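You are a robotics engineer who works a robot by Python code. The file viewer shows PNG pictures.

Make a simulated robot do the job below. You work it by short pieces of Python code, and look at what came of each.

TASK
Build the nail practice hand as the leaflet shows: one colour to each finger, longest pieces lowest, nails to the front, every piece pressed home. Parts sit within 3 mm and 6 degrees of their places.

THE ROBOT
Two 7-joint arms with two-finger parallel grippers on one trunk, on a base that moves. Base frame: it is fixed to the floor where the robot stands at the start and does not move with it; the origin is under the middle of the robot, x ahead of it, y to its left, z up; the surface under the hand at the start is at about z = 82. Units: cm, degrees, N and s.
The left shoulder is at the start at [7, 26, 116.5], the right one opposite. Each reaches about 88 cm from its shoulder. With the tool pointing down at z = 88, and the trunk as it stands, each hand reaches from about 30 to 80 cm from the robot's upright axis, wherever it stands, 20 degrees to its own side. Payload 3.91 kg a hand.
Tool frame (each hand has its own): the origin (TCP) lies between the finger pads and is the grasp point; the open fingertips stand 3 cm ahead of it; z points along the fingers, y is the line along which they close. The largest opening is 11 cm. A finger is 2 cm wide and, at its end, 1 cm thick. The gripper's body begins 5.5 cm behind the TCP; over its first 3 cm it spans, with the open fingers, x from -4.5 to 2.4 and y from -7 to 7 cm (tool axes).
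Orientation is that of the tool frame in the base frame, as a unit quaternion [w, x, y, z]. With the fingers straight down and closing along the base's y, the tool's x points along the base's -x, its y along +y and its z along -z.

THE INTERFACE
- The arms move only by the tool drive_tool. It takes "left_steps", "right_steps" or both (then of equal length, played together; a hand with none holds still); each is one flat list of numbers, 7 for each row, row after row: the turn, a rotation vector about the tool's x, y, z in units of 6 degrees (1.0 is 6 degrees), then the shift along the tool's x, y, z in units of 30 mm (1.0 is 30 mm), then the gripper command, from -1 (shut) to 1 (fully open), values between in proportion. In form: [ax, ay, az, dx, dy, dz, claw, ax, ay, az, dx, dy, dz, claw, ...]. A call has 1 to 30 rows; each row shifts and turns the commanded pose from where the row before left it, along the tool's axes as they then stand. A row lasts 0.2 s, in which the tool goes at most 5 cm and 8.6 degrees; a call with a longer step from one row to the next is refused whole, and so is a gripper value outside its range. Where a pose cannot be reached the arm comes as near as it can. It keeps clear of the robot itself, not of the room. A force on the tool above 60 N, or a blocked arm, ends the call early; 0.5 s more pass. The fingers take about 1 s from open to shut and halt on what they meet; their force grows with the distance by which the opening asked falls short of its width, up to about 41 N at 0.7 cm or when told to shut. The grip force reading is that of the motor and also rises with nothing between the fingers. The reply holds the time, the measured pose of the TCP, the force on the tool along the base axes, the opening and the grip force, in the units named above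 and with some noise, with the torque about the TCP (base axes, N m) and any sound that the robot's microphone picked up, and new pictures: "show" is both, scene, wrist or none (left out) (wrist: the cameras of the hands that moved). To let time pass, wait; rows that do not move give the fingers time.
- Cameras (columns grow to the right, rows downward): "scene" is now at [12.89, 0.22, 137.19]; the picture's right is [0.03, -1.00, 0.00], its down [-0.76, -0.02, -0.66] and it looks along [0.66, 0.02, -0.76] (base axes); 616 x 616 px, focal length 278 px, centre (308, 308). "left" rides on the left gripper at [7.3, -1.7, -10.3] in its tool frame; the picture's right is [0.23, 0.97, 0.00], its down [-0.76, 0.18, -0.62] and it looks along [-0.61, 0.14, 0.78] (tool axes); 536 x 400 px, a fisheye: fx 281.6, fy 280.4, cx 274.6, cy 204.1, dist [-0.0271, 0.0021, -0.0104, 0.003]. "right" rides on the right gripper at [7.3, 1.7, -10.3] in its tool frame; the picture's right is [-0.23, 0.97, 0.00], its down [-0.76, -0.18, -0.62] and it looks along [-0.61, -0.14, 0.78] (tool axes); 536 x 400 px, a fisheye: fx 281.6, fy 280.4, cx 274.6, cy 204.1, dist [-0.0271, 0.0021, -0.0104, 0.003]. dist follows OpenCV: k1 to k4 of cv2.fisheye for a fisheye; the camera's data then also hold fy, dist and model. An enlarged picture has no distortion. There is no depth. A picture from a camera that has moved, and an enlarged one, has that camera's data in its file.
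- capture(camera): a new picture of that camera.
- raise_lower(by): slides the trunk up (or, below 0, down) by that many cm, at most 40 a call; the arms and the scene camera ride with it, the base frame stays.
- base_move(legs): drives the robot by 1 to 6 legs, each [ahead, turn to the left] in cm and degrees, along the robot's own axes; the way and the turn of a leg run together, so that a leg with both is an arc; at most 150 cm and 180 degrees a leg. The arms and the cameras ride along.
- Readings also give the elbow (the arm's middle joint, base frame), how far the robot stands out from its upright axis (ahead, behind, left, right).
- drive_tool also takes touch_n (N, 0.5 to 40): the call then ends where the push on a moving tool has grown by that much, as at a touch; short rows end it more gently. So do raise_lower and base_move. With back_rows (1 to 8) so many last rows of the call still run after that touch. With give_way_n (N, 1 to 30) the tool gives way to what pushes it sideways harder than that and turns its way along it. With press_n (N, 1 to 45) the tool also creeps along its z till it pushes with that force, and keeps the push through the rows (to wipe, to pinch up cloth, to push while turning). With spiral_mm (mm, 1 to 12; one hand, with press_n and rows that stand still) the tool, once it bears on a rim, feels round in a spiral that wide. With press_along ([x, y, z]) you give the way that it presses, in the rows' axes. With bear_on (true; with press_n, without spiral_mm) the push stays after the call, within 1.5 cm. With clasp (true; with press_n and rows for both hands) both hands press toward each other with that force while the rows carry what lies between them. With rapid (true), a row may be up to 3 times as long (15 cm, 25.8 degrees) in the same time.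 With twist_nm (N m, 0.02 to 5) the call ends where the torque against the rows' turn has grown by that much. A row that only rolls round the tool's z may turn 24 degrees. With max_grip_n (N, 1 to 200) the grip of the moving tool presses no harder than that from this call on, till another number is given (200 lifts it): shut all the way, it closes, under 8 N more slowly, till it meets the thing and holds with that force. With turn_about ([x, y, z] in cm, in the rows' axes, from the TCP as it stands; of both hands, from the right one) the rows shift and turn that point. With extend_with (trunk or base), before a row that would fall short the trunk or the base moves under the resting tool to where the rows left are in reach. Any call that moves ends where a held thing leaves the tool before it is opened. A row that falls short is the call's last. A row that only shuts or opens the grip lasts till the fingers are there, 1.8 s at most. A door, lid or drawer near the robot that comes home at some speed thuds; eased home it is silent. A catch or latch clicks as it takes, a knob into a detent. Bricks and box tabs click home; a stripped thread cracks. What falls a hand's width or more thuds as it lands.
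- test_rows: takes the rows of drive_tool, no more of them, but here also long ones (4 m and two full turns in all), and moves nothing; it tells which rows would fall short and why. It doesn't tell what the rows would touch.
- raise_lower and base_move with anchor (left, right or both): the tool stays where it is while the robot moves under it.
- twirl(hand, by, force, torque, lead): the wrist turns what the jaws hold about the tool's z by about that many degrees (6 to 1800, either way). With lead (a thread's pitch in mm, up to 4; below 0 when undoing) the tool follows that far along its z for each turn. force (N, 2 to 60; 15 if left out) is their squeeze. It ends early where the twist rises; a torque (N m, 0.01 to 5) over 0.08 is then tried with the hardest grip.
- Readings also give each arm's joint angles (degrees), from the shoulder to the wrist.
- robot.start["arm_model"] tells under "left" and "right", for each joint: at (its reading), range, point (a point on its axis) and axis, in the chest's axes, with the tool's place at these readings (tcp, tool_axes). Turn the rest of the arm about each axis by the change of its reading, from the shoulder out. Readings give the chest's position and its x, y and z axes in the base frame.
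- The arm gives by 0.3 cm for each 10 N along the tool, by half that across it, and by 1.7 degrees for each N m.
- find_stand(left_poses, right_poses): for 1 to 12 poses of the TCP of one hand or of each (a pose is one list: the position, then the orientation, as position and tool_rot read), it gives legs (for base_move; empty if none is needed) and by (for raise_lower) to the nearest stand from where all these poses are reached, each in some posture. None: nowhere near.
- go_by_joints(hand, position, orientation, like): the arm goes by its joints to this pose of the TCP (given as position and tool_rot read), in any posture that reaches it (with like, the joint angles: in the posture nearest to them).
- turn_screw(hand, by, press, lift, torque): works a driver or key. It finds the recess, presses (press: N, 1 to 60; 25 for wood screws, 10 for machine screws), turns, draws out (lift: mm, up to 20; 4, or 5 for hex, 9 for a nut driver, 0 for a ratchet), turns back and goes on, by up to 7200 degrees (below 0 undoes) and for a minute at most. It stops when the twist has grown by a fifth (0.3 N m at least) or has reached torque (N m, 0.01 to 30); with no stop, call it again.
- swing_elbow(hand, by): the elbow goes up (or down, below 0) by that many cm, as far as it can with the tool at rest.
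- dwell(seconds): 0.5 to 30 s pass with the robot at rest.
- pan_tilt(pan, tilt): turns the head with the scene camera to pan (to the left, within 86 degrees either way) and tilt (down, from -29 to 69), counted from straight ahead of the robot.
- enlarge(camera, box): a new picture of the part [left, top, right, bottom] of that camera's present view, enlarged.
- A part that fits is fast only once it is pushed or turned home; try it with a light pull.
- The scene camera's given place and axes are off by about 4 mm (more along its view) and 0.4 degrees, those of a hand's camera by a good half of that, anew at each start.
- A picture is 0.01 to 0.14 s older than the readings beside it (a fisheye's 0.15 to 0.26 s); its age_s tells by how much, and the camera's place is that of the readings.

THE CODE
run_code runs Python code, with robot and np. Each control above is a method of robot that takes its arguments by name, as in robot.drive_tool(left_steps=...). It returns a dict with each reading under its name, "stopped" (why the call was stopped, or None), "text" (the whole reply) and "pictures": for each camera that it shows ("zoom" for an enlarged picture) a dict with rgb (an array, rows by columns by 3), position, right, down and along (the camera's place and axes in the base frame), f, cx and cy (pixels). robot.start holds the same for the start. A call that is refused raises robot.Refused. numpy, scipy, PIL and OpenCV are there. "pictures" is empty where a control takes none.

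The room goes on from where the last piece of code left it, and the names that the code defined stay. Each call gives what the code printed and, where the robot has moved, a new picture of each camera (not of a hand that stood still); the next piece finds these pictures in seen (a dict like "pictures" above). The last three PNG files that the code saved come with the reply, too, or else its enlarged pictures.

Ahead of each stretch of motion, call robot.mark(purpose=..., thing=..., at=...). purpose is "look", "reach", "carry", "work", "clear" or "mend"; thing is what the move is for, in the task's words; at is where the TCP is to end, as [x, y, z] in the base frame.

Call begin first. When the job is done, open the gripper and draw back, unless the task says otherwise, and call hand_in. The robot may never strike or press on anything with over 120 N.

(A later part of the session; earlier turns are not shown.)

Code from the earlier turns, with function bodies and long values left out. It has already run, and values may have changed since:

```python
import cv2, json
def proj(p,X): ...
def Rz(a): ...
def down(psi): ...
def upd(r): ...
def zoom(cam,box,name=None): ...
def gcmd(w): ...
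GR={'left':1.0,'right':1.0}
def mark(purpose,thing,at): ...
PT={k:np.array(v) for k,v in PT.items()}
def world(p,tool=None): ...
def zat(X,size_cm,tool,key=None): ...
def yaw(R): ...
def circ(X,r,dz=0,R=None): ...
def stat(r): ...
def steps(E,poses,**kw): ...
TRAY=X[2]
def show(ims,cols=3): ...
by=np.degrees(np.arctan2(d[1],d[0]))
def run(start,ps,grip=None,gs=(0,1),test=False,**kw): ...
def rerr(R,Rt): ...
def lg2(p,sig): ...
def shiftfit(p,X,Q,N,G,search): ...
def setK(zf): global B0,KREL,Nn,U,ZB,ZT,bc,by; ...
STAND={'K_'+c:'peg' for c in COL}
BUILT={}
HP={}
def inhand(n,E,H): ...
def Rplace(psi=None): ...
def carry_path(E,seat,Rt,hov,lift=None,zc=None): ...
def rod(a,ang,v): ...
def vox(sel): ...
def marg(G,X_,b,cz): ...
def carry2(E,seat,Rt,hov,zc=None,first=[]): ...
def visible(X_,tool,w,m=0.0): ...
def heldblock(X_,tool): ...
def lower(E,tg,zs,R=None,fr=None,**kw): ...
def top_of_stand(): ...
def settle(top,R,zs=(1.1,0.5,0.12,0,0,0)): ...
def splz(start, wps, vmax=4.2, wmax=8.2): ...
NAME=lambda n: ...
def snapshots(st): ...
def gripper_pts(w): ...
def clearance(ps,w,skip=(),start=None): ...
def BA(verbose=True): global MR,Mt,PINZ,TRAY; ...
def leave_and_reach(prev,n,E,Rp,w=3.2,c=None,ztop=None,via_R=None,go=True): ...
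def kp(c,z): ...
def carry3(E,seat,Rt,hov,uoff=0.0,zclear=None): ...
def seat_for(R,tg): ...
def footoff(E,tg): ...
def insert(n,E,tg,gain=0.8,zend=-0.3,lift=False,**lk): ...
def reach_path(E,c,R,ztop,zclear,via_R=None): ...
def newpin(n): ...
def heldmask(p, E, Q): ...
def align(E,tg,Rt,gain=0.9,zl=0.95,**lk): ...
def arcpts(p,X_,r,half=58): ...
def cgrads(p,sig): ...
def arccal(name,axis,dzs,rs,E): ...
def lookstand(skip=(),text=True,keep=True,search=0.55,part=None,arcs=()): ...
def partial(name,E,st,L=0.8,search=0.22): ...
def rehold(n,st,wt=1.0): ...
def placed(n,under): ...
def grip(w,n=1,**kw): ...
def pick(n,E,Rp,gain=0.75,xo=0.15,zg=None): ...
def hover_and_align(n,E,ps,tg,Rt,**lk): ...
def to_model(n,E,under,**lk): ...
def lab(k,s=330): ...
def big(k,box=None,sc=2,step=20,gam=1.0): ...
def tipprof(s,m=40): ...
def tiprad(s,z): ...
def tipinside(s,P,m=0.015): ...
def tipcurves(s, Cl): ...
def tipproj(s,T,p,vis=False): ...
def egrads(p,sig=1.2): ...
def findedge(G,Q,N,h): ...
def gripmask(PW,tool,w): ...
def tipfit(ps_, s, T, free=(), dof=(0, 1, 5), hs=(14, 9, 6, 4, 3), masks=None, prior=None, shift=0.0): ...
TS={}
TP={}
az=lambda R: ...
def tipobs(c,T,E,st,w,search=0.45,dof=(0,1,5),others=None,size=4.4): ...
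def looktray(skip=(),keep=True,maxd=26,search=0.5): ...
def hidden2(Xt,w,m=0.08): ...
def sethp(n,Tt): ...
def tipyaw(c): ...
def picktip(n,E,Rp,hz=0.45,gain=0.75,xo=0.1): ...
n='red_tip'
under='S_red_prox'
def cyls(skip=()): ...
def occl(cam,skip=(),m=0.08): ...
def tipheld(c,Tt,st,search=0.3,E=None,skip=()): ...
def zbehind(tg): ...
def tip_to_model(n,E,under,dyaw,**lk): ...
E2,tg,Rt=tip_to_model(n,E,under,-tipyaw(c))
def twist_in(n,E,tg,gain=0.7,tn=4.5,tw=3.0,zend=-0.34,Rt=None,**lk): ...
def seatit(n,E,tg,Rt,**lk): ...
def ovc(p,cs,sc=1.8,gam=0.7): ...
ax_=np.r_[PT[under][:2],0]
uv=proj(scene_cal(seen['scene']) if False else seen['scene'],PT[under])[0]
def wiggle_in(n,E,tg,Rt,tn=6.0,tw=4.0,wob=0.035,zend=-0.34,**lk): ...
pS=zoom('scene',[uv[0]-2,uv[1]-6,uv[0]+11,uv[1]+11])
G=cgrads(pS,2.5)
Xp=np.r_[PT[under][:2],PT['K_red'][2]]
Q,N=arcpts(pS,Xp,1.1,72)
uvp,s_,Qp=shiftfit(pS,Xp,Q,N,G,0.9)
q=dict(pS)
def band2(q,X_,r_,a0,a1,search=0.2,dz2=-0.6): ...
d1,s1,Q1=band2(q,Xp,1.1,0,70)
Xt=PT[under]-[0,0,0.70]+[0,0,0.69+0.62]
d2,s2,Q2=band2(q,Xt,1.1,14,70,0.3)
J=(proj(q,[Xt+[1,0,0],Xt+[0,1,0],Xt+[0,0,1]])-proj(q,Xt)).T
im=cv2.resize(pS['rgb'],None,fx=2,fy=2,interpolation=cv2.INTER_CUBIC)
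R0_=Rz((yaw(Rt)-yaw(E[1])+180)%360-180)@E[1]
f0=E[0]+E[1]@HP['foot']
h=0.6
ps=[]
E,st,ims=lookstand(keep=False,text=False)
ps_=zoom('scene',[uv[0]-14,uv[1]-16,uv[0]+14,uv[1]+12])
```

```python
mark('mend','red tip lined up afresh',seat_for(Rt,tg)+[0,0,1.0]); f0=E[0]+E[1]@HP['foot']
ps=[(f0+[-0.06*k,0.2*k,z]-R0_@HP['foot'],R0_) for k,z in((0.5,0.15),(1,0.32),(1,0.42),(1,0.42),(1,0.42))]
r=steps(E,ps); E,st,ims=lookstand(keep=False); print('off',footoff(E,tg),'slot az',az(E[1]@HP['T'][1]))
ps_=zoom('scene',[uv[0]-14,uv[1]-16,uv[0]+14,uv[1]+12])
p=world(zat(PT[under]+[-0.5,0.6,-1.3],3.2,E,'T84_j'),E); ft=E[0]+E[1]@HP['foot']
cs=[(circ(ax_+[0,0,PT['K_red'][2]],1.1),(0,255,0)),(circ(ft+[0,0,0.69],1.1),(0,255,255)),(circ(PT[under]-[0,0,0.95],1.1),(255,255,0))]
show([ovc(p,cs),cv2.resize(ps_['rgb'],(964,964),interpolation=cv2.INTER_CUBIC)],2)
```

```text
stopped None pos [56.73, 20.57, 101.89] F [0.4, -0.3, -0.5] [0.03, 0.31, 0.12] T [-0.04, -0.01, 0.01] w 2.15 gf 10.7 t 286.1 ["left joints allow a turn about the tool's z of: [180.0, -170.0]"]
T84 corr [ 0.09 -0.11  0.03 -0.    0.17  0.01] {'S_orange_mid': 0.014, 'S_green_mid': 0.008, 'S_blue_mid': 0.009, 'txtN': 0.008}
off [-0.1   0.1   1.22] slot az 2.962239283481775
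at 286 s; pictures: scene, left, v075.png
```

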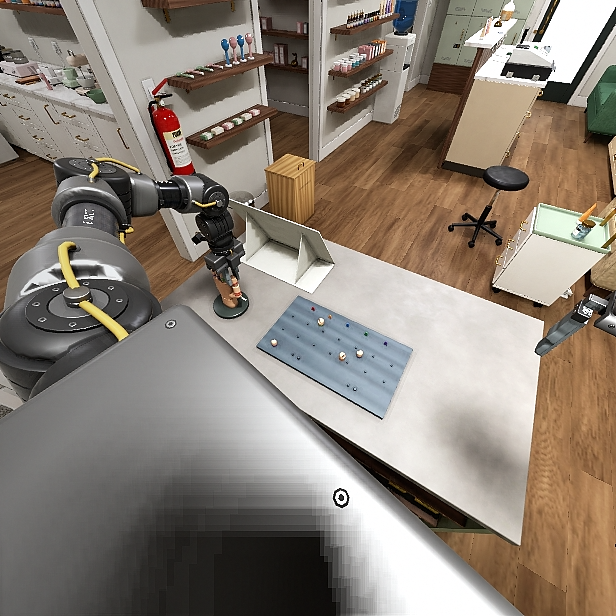

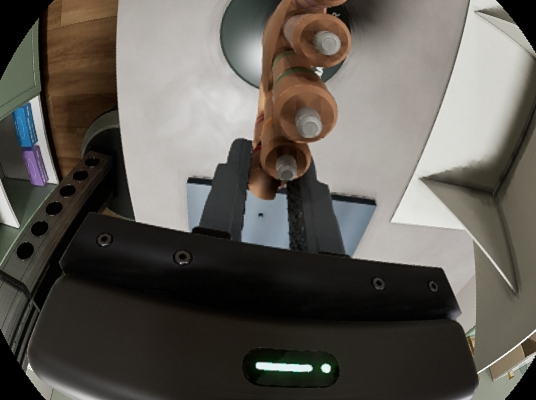

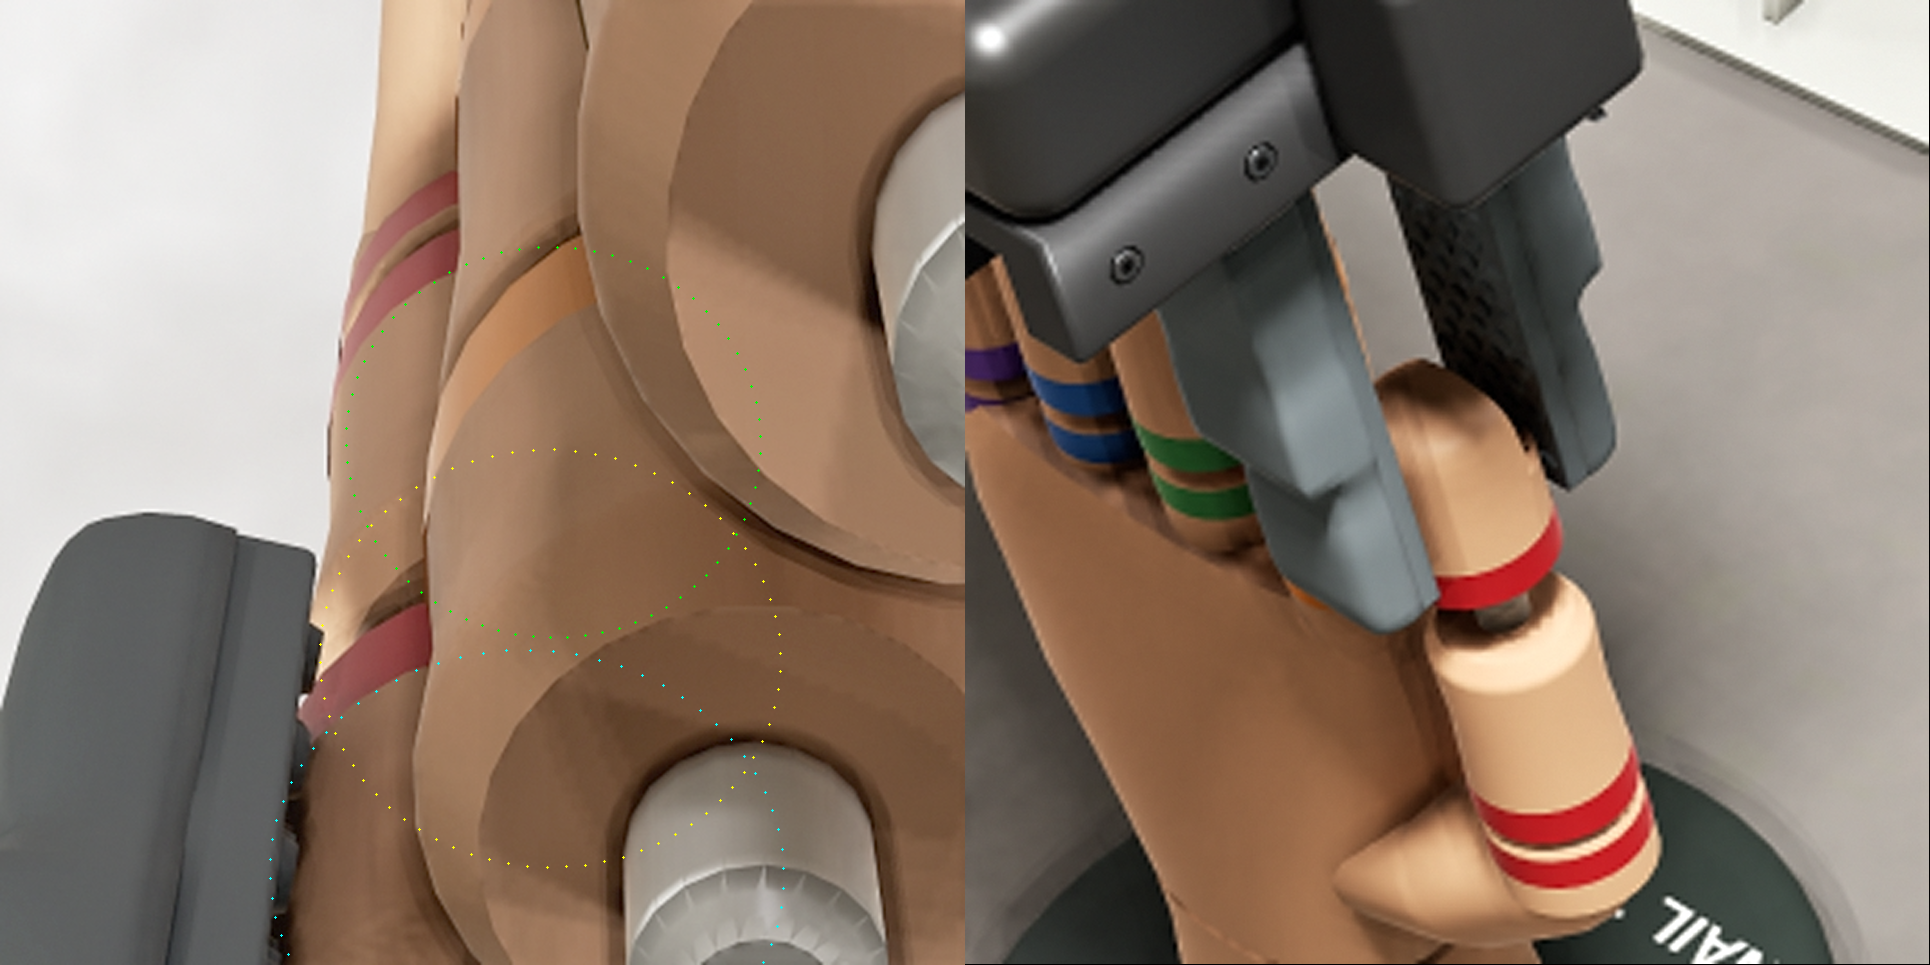

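```python
def scenecheck(gap):
    pS=zoom('scene',[uv[0]-2,uv[1]-6,uv[0]+11,uv[1]+11]); q=dict(pS); q['cx']+=26; q['cy']+=22; global G; G=cgrads(pS,2.5)
    d1,s1,Q1=band2(q,Xp,1.1,0,70,0.3); Xt=PT[under]-[0,0,0.70]+[0,0,0.69+gap]; q['cx']+=d1[0]; q['cy']+=d1[1]; d2,s2,Q2=band2(q,Xt,1.1,16,70,0.3)
    J=(proj(q,[Xt+[1,0,0],Xt+[0,1,0]])-proj(q,Xt)).T; print('scene: prox',d1,'tip offset xy',np.linalg.solve(J,d2),s1,s2)
scenecheck(1.22)
LEAD=np.array([0.0,-0.10,0]); s_=seat_for(Rt,tg)+LEAD
r=steps(E,[(s_+[0,0,z],Rt) for z in(1.08,0.97,0.95,0.95,0.95)]); E,st,ims=lookstand(keep=False); off=footoff(E,tg); print('off',off); scenecheck(off[2])
```

```text
scene: prox [ 1.67 -1.25] tip offset xy [-0.1   0.02] 0.7108810680228059 0.6507710093865036
stopped None pos [56.79, 20.26, 101.56] F [0.3, 0.5, 0.2] [0.22, 0.9, 0.21] T [0.02, -0.02, 0.0] w 2.15 gf 10.7 t 287.2 ["left joints allow a turn about the tool's z of: [180.0, -170.0]"]
T85 corr [ 0.1   0.03  0.   -0.02  0.01  0.04] {'S_orange_mid': 0.015, 'S_green_mid': 0.007, 'S_blue_mid': 0.018}
off [-0.03 -0.01  0.86]
scene: prox [2.92 1.53] tip offset xy [-0.07 -0.13] 0.7040884878904891 0.6234294123679897
at 287 s; pictures: scene, left, 744_zoom.png, 745_zoom.png, 746_zoom.png
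```

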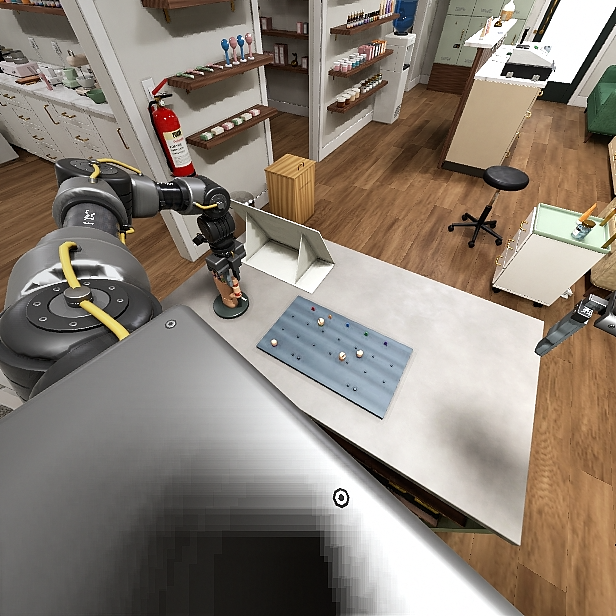

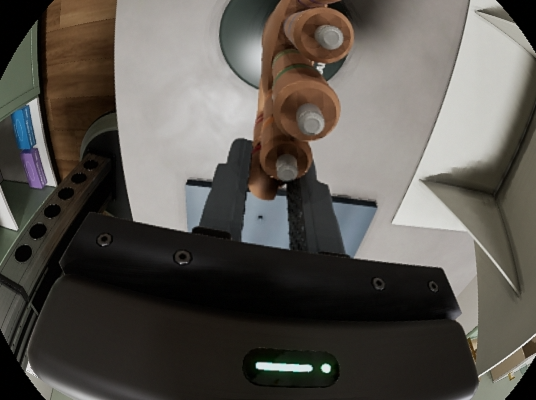

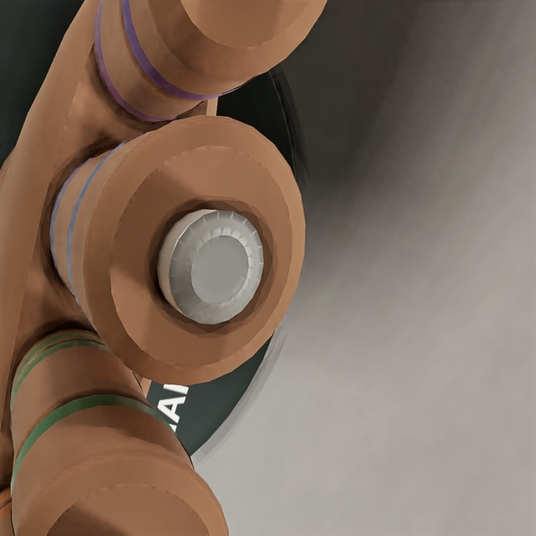

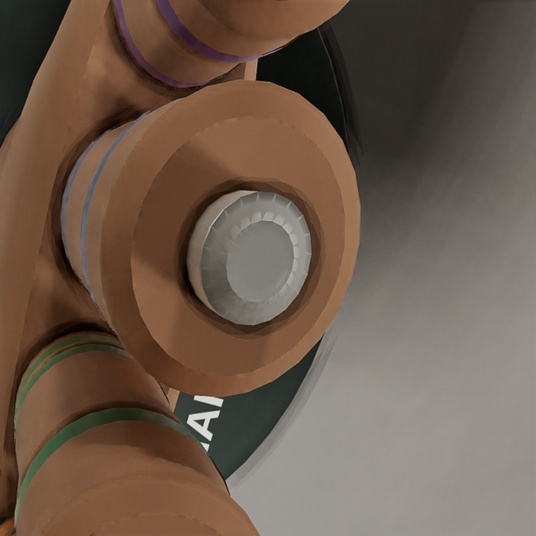

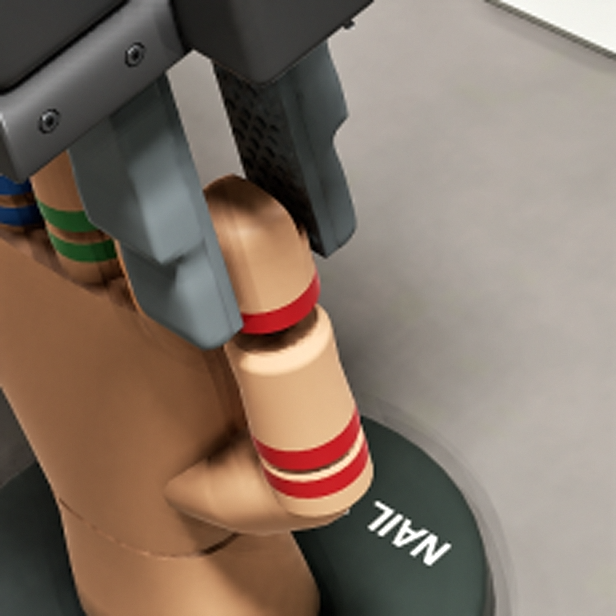

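```python
f0=E[0]+E[1]@HP['foot']; h=off[2]; ps=[]
for dy,z,a in [(-0.03,0.80,-2),(-0.06,0.74,-4),(-0.08,0.68,-6),(-0.09,0.62,-3),(-0.10,0.57,0),(-0.10,0.52,3),(-0.10,0.47,6),(-0.10,0.42,3),(-0.10,0.37,0)]+[(-0.10,z,0) for z in(0.28,0.18,0.08,0,-0.1,-0.18,-0.26,-0.34,-0.34)]:
    R_=Rz(a)@Rt; ps.append((f0+[0.03,dy,z-h]-R_@HP['foot'],R_))
mark('work',NAME(n)+' pressed home',seat_for(Rt,tg)); r=steps(E,ps,touch_n=5.0)
E,st,ims=lookstand(keep=False,text=False); off=footoff(E,tg); print('off',off,'slot az',az(E[1]@HP['T'][1])); scenecheck(off[2])
```

```text
stopped stopped in row 12 (left hand): the force on the tool changed by as much as was asked; the commanded pose now lies on the row's line, as far along as the tool got pos [56.91, 20.21, 101.3] F [0.4, 2.4, -1.8] None T [0.04, 0.0, -0.02] w 2.15 gf 10.2 t 290.2 ["left joints allow a turn about the tool's z of: [180.0, -170.0]", "stopped in row 12 (left hand): the force on the tool changed by as much as was asked; the commanded pose now lies on the row's line, as far along as the tool got"]
T86 corr [-0.02  0.18 -0.04 -0.06 -0.01  0.08] {'S_orange_mid': 0.021, 'S_green_mid': 0.014, 'S_blue_mid': 0.026}
off [-0.05  0.04  0.57] slot az 3.103940721939645
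scene: prox [6.13 3.48] tip offset xy [-0.02 -0.1 ] 0.7130381498707937 0.6143027849264884
at 290 s; pictures: scene, 750_zoom.png, 751_zoom.png, 752_zoom.png
```

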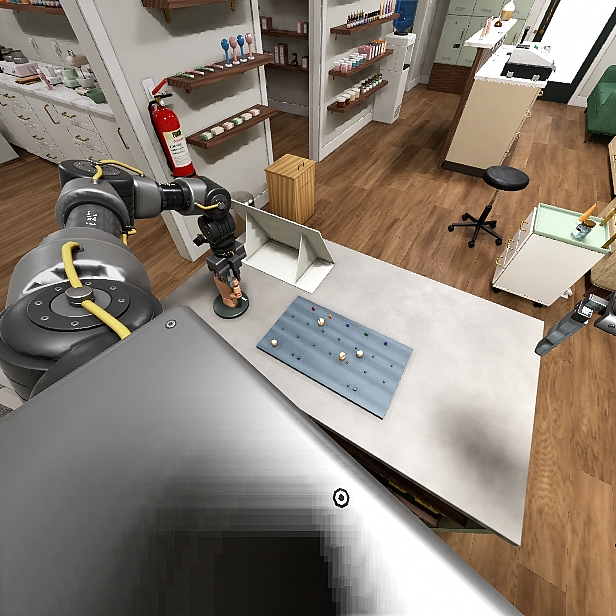

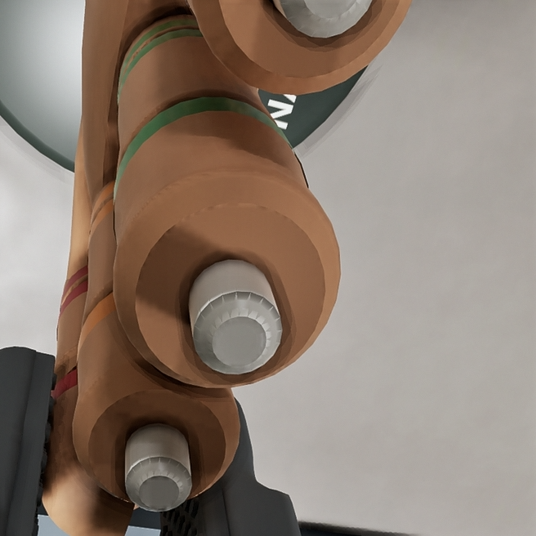

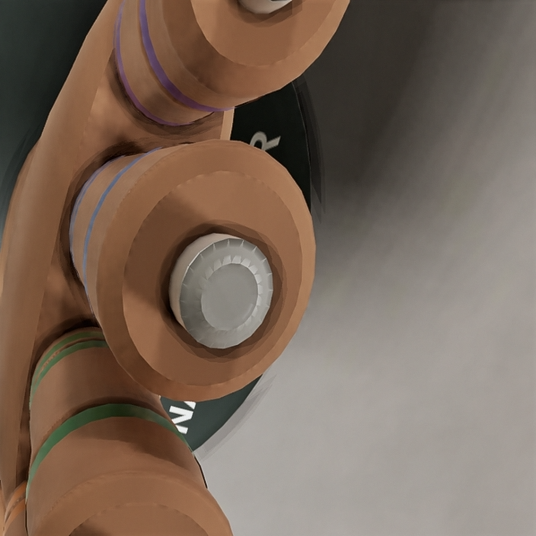

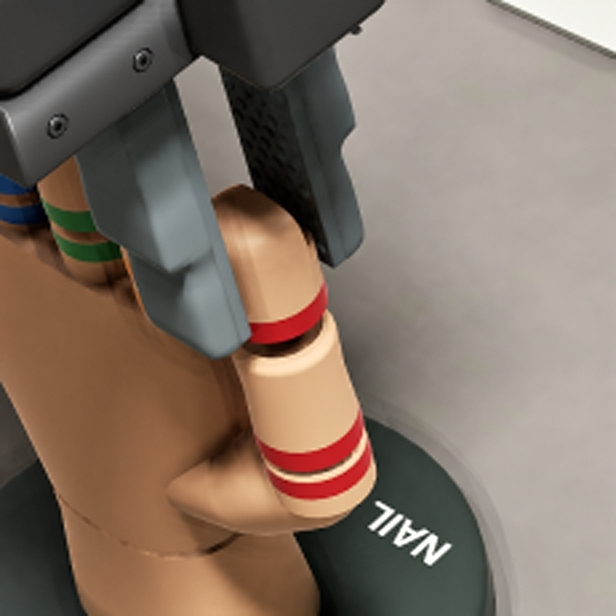

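```python
ps=[(E[0]+[-0.02*k,0.1*k,-z],E[1]) for k,z in((0.5,0.08),(1,0.16),(1,0.2),(1,0.2),(1,0.2),(1,0.2),(1,0.2))]
r=steps(E,ps); 
E,st,ims=lookstand(keep=False,text=False); off=footoff(E,tg); print('off',off); scenecheck(off[2])
pb=zoom('scene',[196,236,256,296]); show([cv2.resize(pb['rgb'],(1100,1100),interpolation=cv2.INTER_CUBIC)],1); print(r['text'])
```

```text
stopped None pos [56.91, 20.03, 101.31] F [-0.7, -0.7, 2.3] [-0.16, -0.03, 2.66] T [-0.03, 0.04, 0.0] w 2.15 gf 10.3 t 291.6 ["left joints allow a turn about the tool's z of: [180.0, -170.0]"]
T87 corr [-0.04  0.35 -0.1  -0.11 -0.01  0.08] {'S_orange_mid': 0.023, 'S_green_mid': 0.026, 'S_blue_mid': 0.033}
off [-0.07  0.03  0.51]
scene: prox [10.57  4.87] tip offset xy [ 0.02 -0.06] 0.706446555330323 0.6145632965498982
clock: 291.6
left_position: [56.91, 20.03, 101.31]
left_tool_rot: [-0.003, 0.688, 0.726, 0.0]
left_ft_force: [-0.7, -0.7, 2.3]
left_mean force: [-0.16, -0.03, 2.66]
left_wrist_torque: [-0.03, 0.04, 0.0]
left_gripper_width: 2.15
left_gripper_force: 10.3
left_joint angles: [69.3, 73.8, -95.5, 74.9, -64.2, 0.7, 7.5]
left_elbow: [36.23, 17.99, 137.97]
right_position: [56.98, -55.6, 134.6]
right_tool_rot: [0.0, 0.025, 1.0, 0.0]
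right_ft_force: [0.6, 0.1, 0.5]
right_mean force: [-0.42, 0.02, -0.03]
right_wrist_torque: [0.01, -0.01, -0.01]
right_gripper_width: 11.02
right_gripper_force: 0.1
right_joint angles: [131.0, 16.4, -110.8, 115.2, -65.3, 31.9, -171.3]
right_elbow: [47.08, -77.97, 166.75]
left joints allow a turn about the tool's z of: [180.0, -170.0]
trunk travel left (down, up): [-94.2, -0.2]
robot x, y, heading: [13.41, -42.14, -2.7]
stands out: [49.0, 28.4, 74.2, 40.7]
chest position: [13.35, -42.18, 143.26]
chest axes: [[0.9987, -0.051, 0.0], [0.051, 0.9987, 0.0001], [-0.0001, -0.0001, 1.0]]
head pan, tilt: [42.0, 52.0]
at 292 s; pictures: scene, v076.png
```

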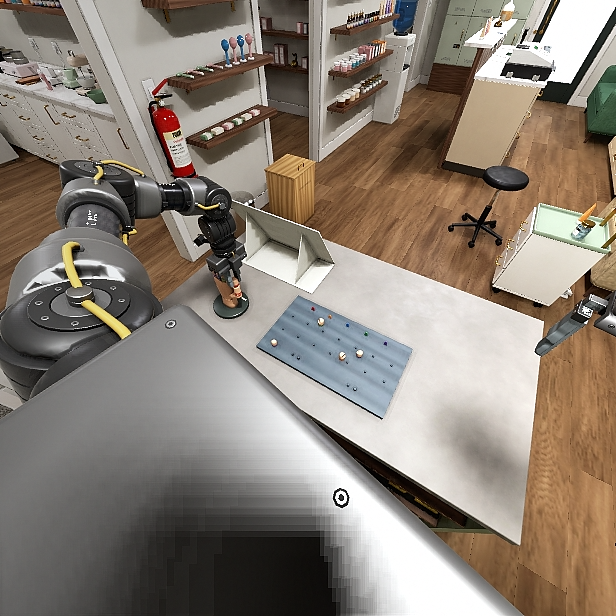

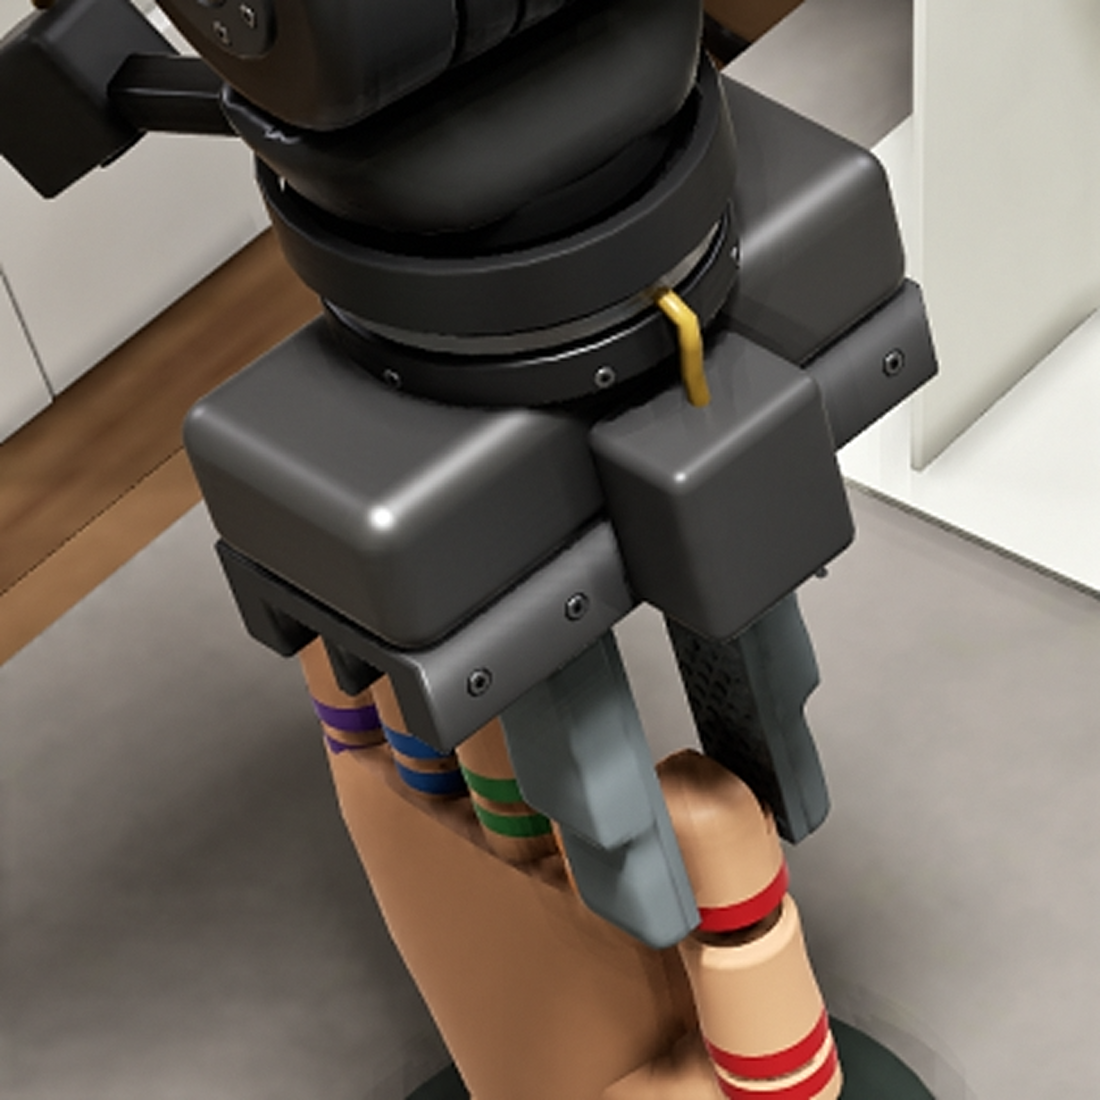

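```python
pts_=[(0,0.12,0),(0,0.28,-0.02),(0,0.44,-0.04),(0.16,0.42,-0.05),(0.28,0.28,-0.06),(0.2,0.1,-0.07),(0,0.02,-0.08),(-0.2,0.1,-0.09),(-0.3,0.28,-0.1),(-0.2,0.42,-0.1),(-0.04,0.4,-0.1)]+[(-0.02,0.28,-0.1)]*4
r=steps(E,[(E[0]+np.array(d),E[1]) for d in pts_])
E,st,ims=lookstand(keep=False,text=False); off=footoff(E,tg); print('off',off); scenecheck(off[2])
```

```text
stopped None pos [56.97, 20.45, 101.33] F [0.2, -1.4, 3.8] [0.27, -1.25, 4.49] T [-0.04, -0.01, 0.0] w 2.15 gf 9.8 t 294.7 ["left joints allow a turn about the tool's z of: [180.0, -170.0]"]
T88 corr [-0.07 -0.11 -0.05 -0.   -0.01  0.06] {'S_orange_mid': 0.006, 'S_green_mid': 0.006, 'S_blue_mid': 0.018}
off [-0.03 -0.01  0.58]
scene: prox [ 1.39 -4.17] tip offset xy [-0.06 -0.1 ] 0.7125582875445913 0.6155761478794152
at 295 s; pictures: scene, left, 763_zoom.png, 764_zoom.png, 765_zoom.png
```

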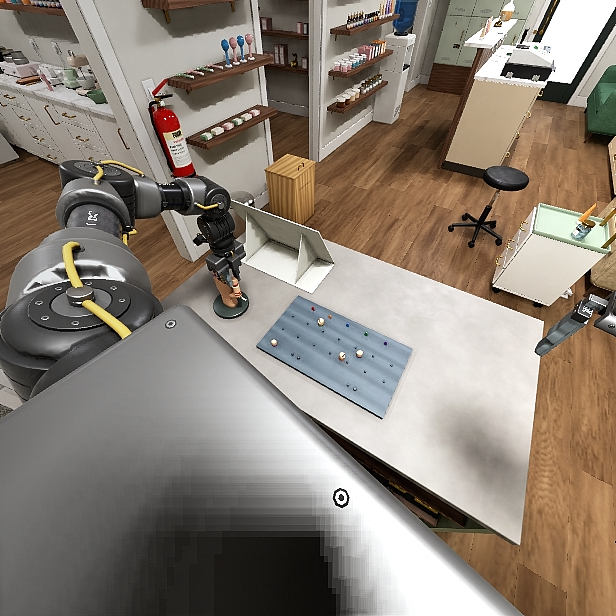

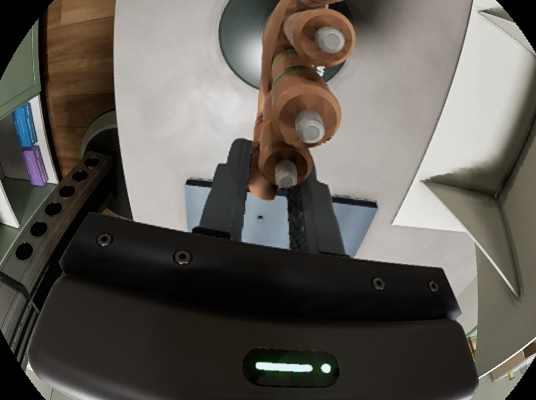

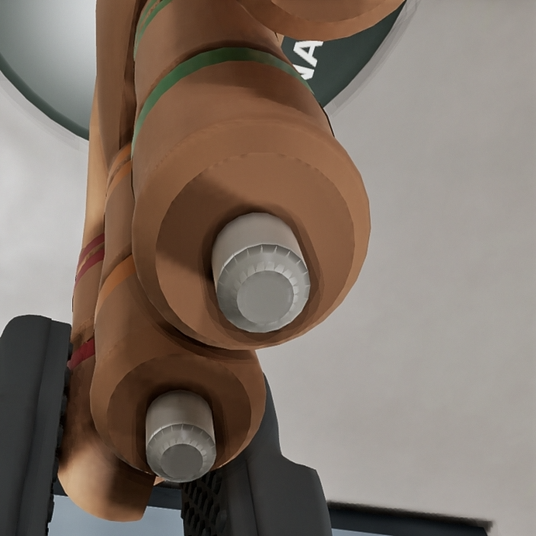

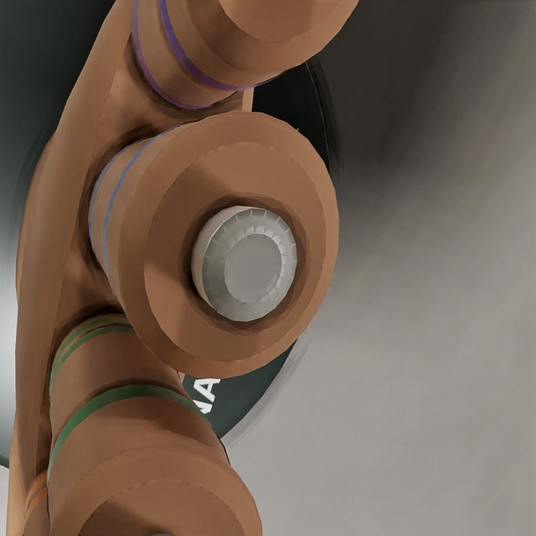

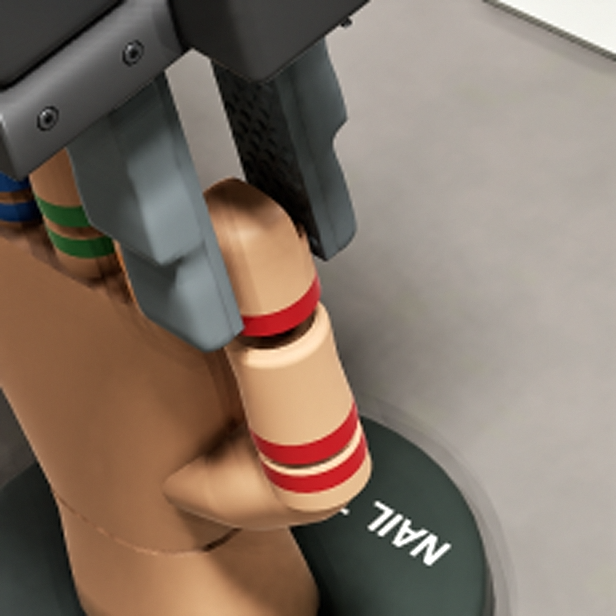

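```python
mark('work',NAME(n)+' pressed home',seat_for(Rt,tg))
pts_=[(-0.01,0.02,-0.05),(-0.02,0.06,-0.15),(-0.03,0.10,-0.27),(-0.03,0.14,-0.38),(-0.03,0.17,-0.46)]+[(-0.03,0.17,-0.5)]*4
r=steps(E,[(E[0]+np.array(d),E[1]) for d in pts_],max_grip_n=15)
E,st,ims=lookstand(keep=False,text=False); off=footoff(E,tg); print('off',off); scenecheck(off[2])
```

```text
stopped None pos [56.86, 20.37, 101.18] F [0.6, -3.5, 9.1] [1.07, -3.11, 10.17] T [-0.12, -0.03, -0.01] w 2.15 gf 12.2 t 296.6 ["left joints allow a turn about the tool's z of: [180.0, -170.0]"]
T89 corr [ 0.03 -0.01 -0.05 -0.01  0.01  0.04] {'S_orange_mid': 0.009, 'S_green_mid': 0.005, 'S_blue_mid': 0.014}
off [-0.03  0.01  0.43]
scene: prox [ 1.11 -3.19] tip offset xy [-0.07 -0.09] 0.7158448262052665 0.5934784439698207
at 297 s; pictures: scene, 769_zoom.png, 770_zoom.png, 771_zoom.png
```

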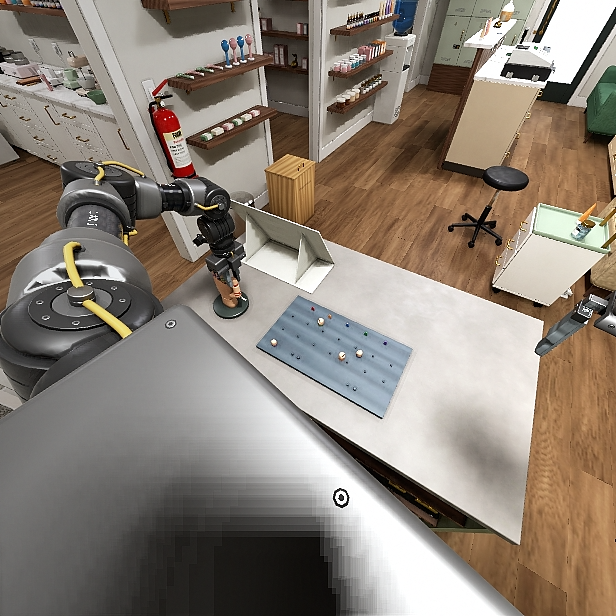

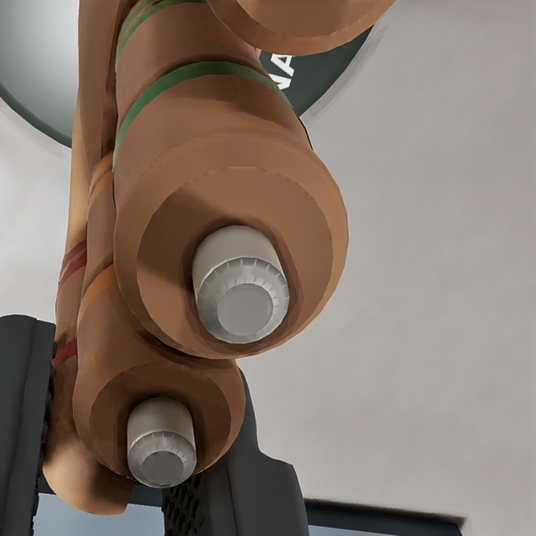

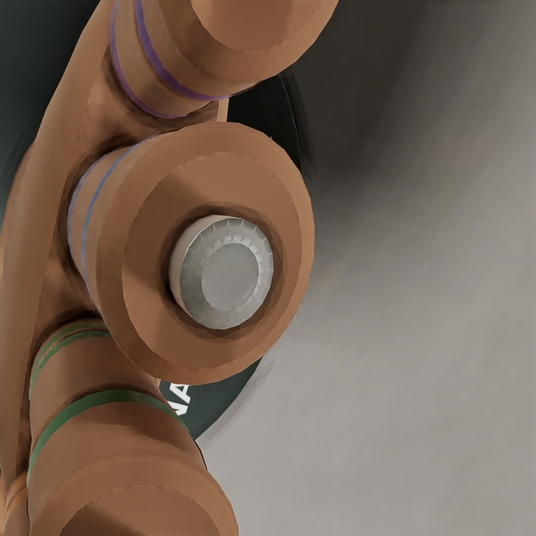

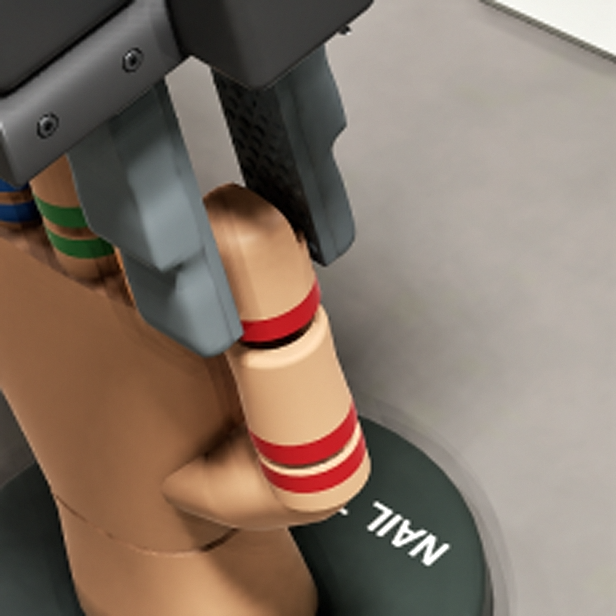

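```python
pts_=[(-0.01,0.03,-0.06),(-0.03,0.08,-0.17),(-0.04,0.13,-0.29),(-0.05,0.18,-0.41),(-0.06,0.22,-0.51)]+[(-0.06,0.24,-0.56)]*4
r=steps(E,[(E[0]+np.array(d),E[1]) for d in pts_],max_grip_n=25)
E,st,ims=lookstand(keep=False,text=False); off=footoff(E,tg); print('off',off); scenecheck(off[2])
```

```text
stopped None pos [56.94, 20.47, 100.69] F [2.1, -5.7, 16.8] [1.95, -5.49, 17.04] T [-0.18, -0.05, 0.02] w 2.09 gf 23.5 t 298.5 ["left joints allow a turn about the tool's z of: [190.0, -170.0]", 'heard: snap']
T90 corr [-0.07 -0.09  0.03  0.01 -0.01  0.05] {'S_orange_mid': 0.006, 'S_green_mid': 0.003, 'S_blue_mid': 0.012}
off [-0.03  0.    0.02]
scene: prox [ 0.83 -3.19] tip offset xy [-0.05 -0.04] 0.7101048087402715 0.6765986153650719
at 299 s; pictures: scene, left, 775_zoom.png, 776_zoom.png, 777_zoom.png
```

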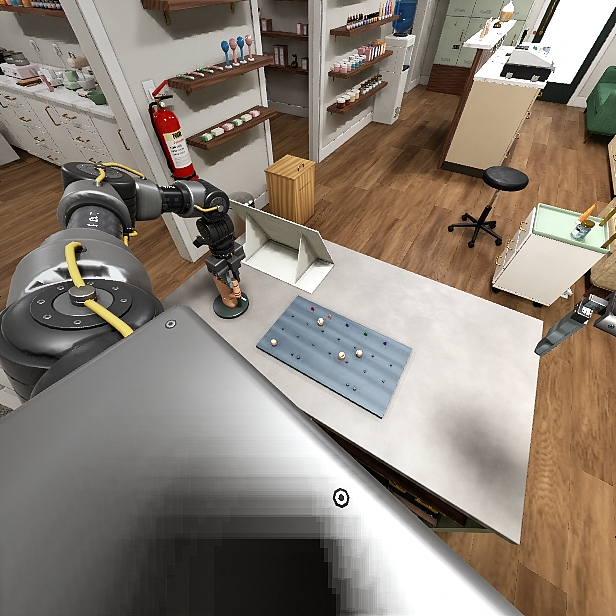

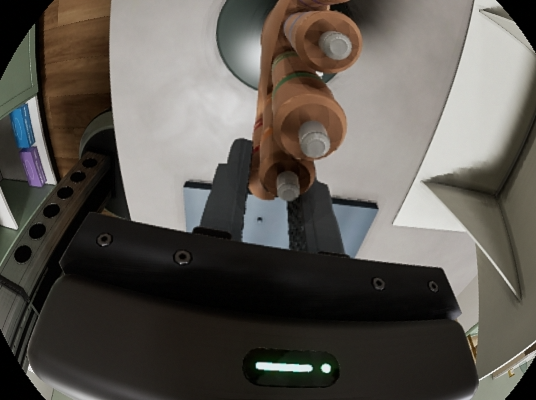

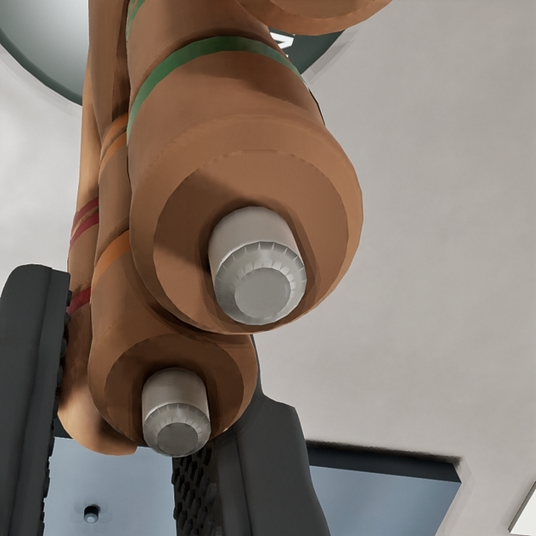

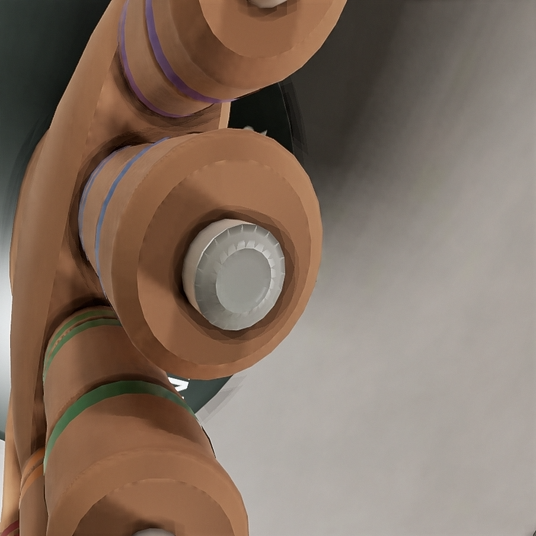

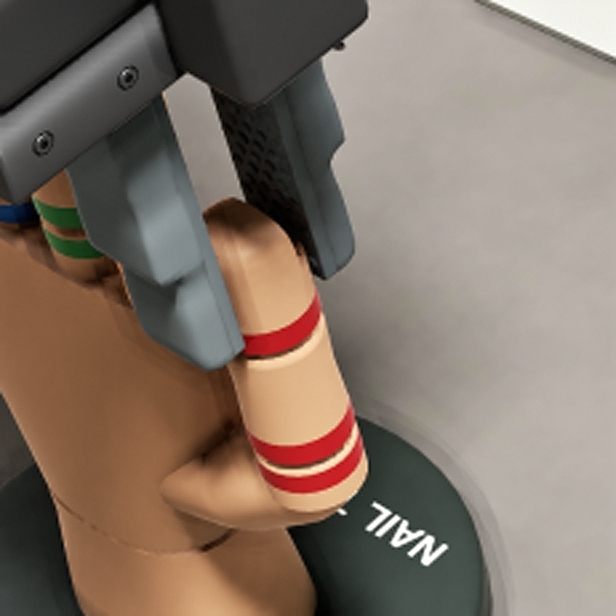

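```python
print('slot az',az(E[1]@HP['T'][1]))
mark('clear',NAME(n),E[0]); pts_=[(0.04,-0.11,0.2),(0.08,-0.22,0.4),(0.11,-0.3,0.54)]+[(0.11,-0.3,0.54)]*3
r=steps(E,[(E[0]+np.array(d),E[1]) for d in pts_])
E,st,ims=lookstand(keep=False,text=False); off=footoff(E,tg); print('off',off,'slot az',az(E[1]@HP['T'][1])); scenecheck(off[2])
```

```text
slot az 2.83843323837984
stopped None pos [56.9, 20.47, 100.71] F [2.0, -1.1, 4.5] [1.62, -2.33, 5.2] T [-0.08, -0.09, -0.03] w 2.09 gf 23.6 t 299.8 ["left joints allow a turn about the tool's z of: [180.0, -170.0]"]
T91 corr [-0.01 -0.11  0.03  0.01 -0.    0.06] {'S_orange_mid': 0.012, 'S_green_mid': 0.005, 'S_blue_mid': 0.019}
off [-0.02 -0.    0.04] slot az 2.925808073595945
scene: prox [-1.67 -2.36] tip offset xy [-0.06 -0.05] 0.7085221792699554 0.6767421858365172
at 300 s; pictures: scene, 781_zoom.png, 782_zoom.png, 783_zoom.png
```

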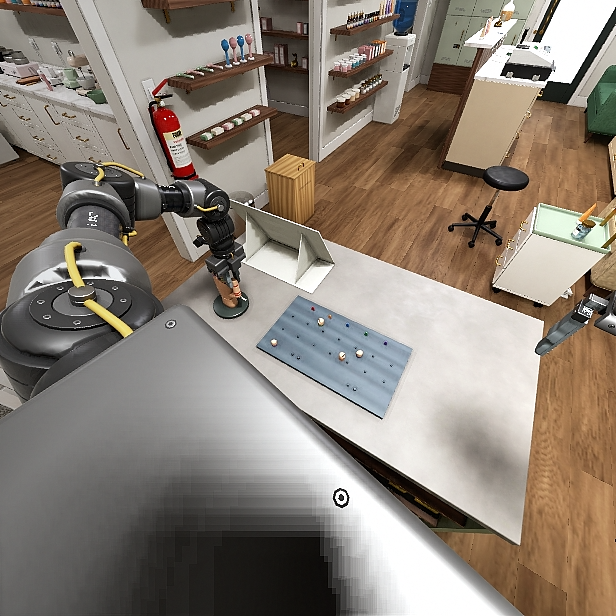

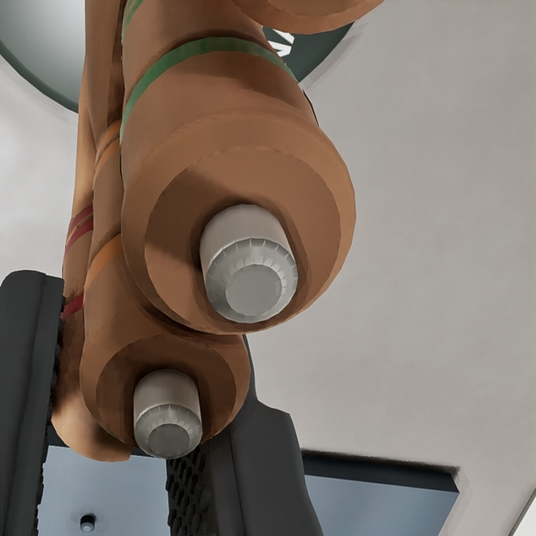

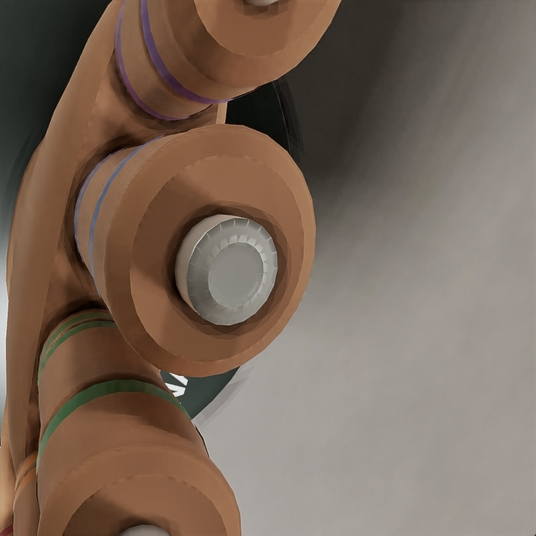

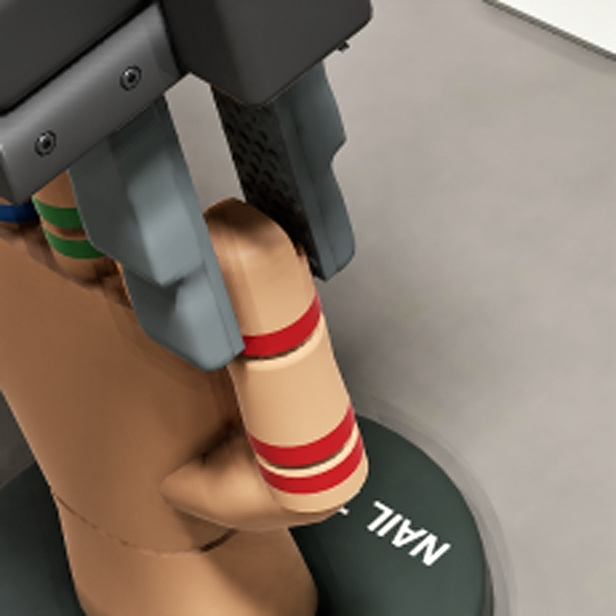

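```python
ON={}
def tip_placed(n,under,E):
    c=n.split('_')[0]; o=PT[under]-[0,0,0.70]; ON[c]=(o,Rz(az(E[1]@HP['T'][1]))); BUILT[n]=o+[0,0,TS[c]['H']]; STAND.pop(under); HP.clear()
def leave_and_reach(prev,n,E,Rp,w=3.2,c=None,ztop=None,via_R=None,go=True,unload=None,xo=0.15,zg=None):
    c=(PT[n] if c is None else c)+Rp[:,0]*xo; ztop=ztop or PT[n][2]+0.12
    ps=reach_path(E,c,Rp,ztop,zbehind(E[0]),via_R); cl=clearance(ps,w,start=E); print('clear',cl,clearance(ps[2:],w))
    if not run(E,ps,test=True) or cl[0]<0.15 or not go: return None
    mark('clear',NAME(prev),E[0]+[0,0,5])
    if unload is None: r=grip(w)
    else: r=upd(robot.drive_tool(left_steps=[0,0,0,*(E[1].T@np.array(unload)/3),GR['left'],0,0,0,0,0,0,gcmd(w)])); GR['left']=gcmd(w); stat(r)
    mark('reach',NAME(n),np.r_[c[:2],zg or TRAY+3.6]); r=run(E,ps)
    if r['stopped'] or 'out of reach' in r['text']: return None
    E,st,ims=looktray(); snapshots(st); print('part in tool',E[1].T@(np.r_[c[:2]-Rp[:2,0]*xo,ztop]-E[0]),rerr(E[1],Rp)); show(ims,8) if ims else None
    return E
tip_placed(n,under,E); prev=n; n='orange_tip'; under='S_orange_mid'; c='orange'; Rp=down(by-180+tipyaw(c))
E2=leave_and_reach(prev,n,E,Rp,w=3.1,c=TP[c][0],ztop=TRAY+TS[c]['H'],via_R=tipyaw(c),unload=(0.1,-0.14,0.2),xo=0.1)
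```

```text
clear (0.48, 'red_tip', 0) (0.8, 'orange_tip', 15)
21 every row is in reach
stopped None pos [56.84, 20.49, 100.7] F [-0.6, -0.1, 0.3] None T [-0.01, 0.0, -0.01] w 3.12 gf 0.1 t 301.0 ["left joints allow a turn about the tool's z of: [190.0, -170.0]"]
n 21 t 305.9 err [ 0.02 -0.08 -0.31] [0.38 0.43 0.05] F [0.5, 0.8, -0.1] w 3.12 q [65.7, 30.0, -103.9, 80.6, -61.2, -16.4, -46.7] cz 142.47 ["left joints allow a turn about the tool's z of: [140.0, -230.0]"]
T92 corr [-0.12 -0.01 -0.15 -0.05  0.07  0.04] n 10 med 0.01 {}
part in tool [ 0.01 -0.09  3.24] [0.33 0.5  0.09]
at 306 s; pictures: scene, left, v077.png
```

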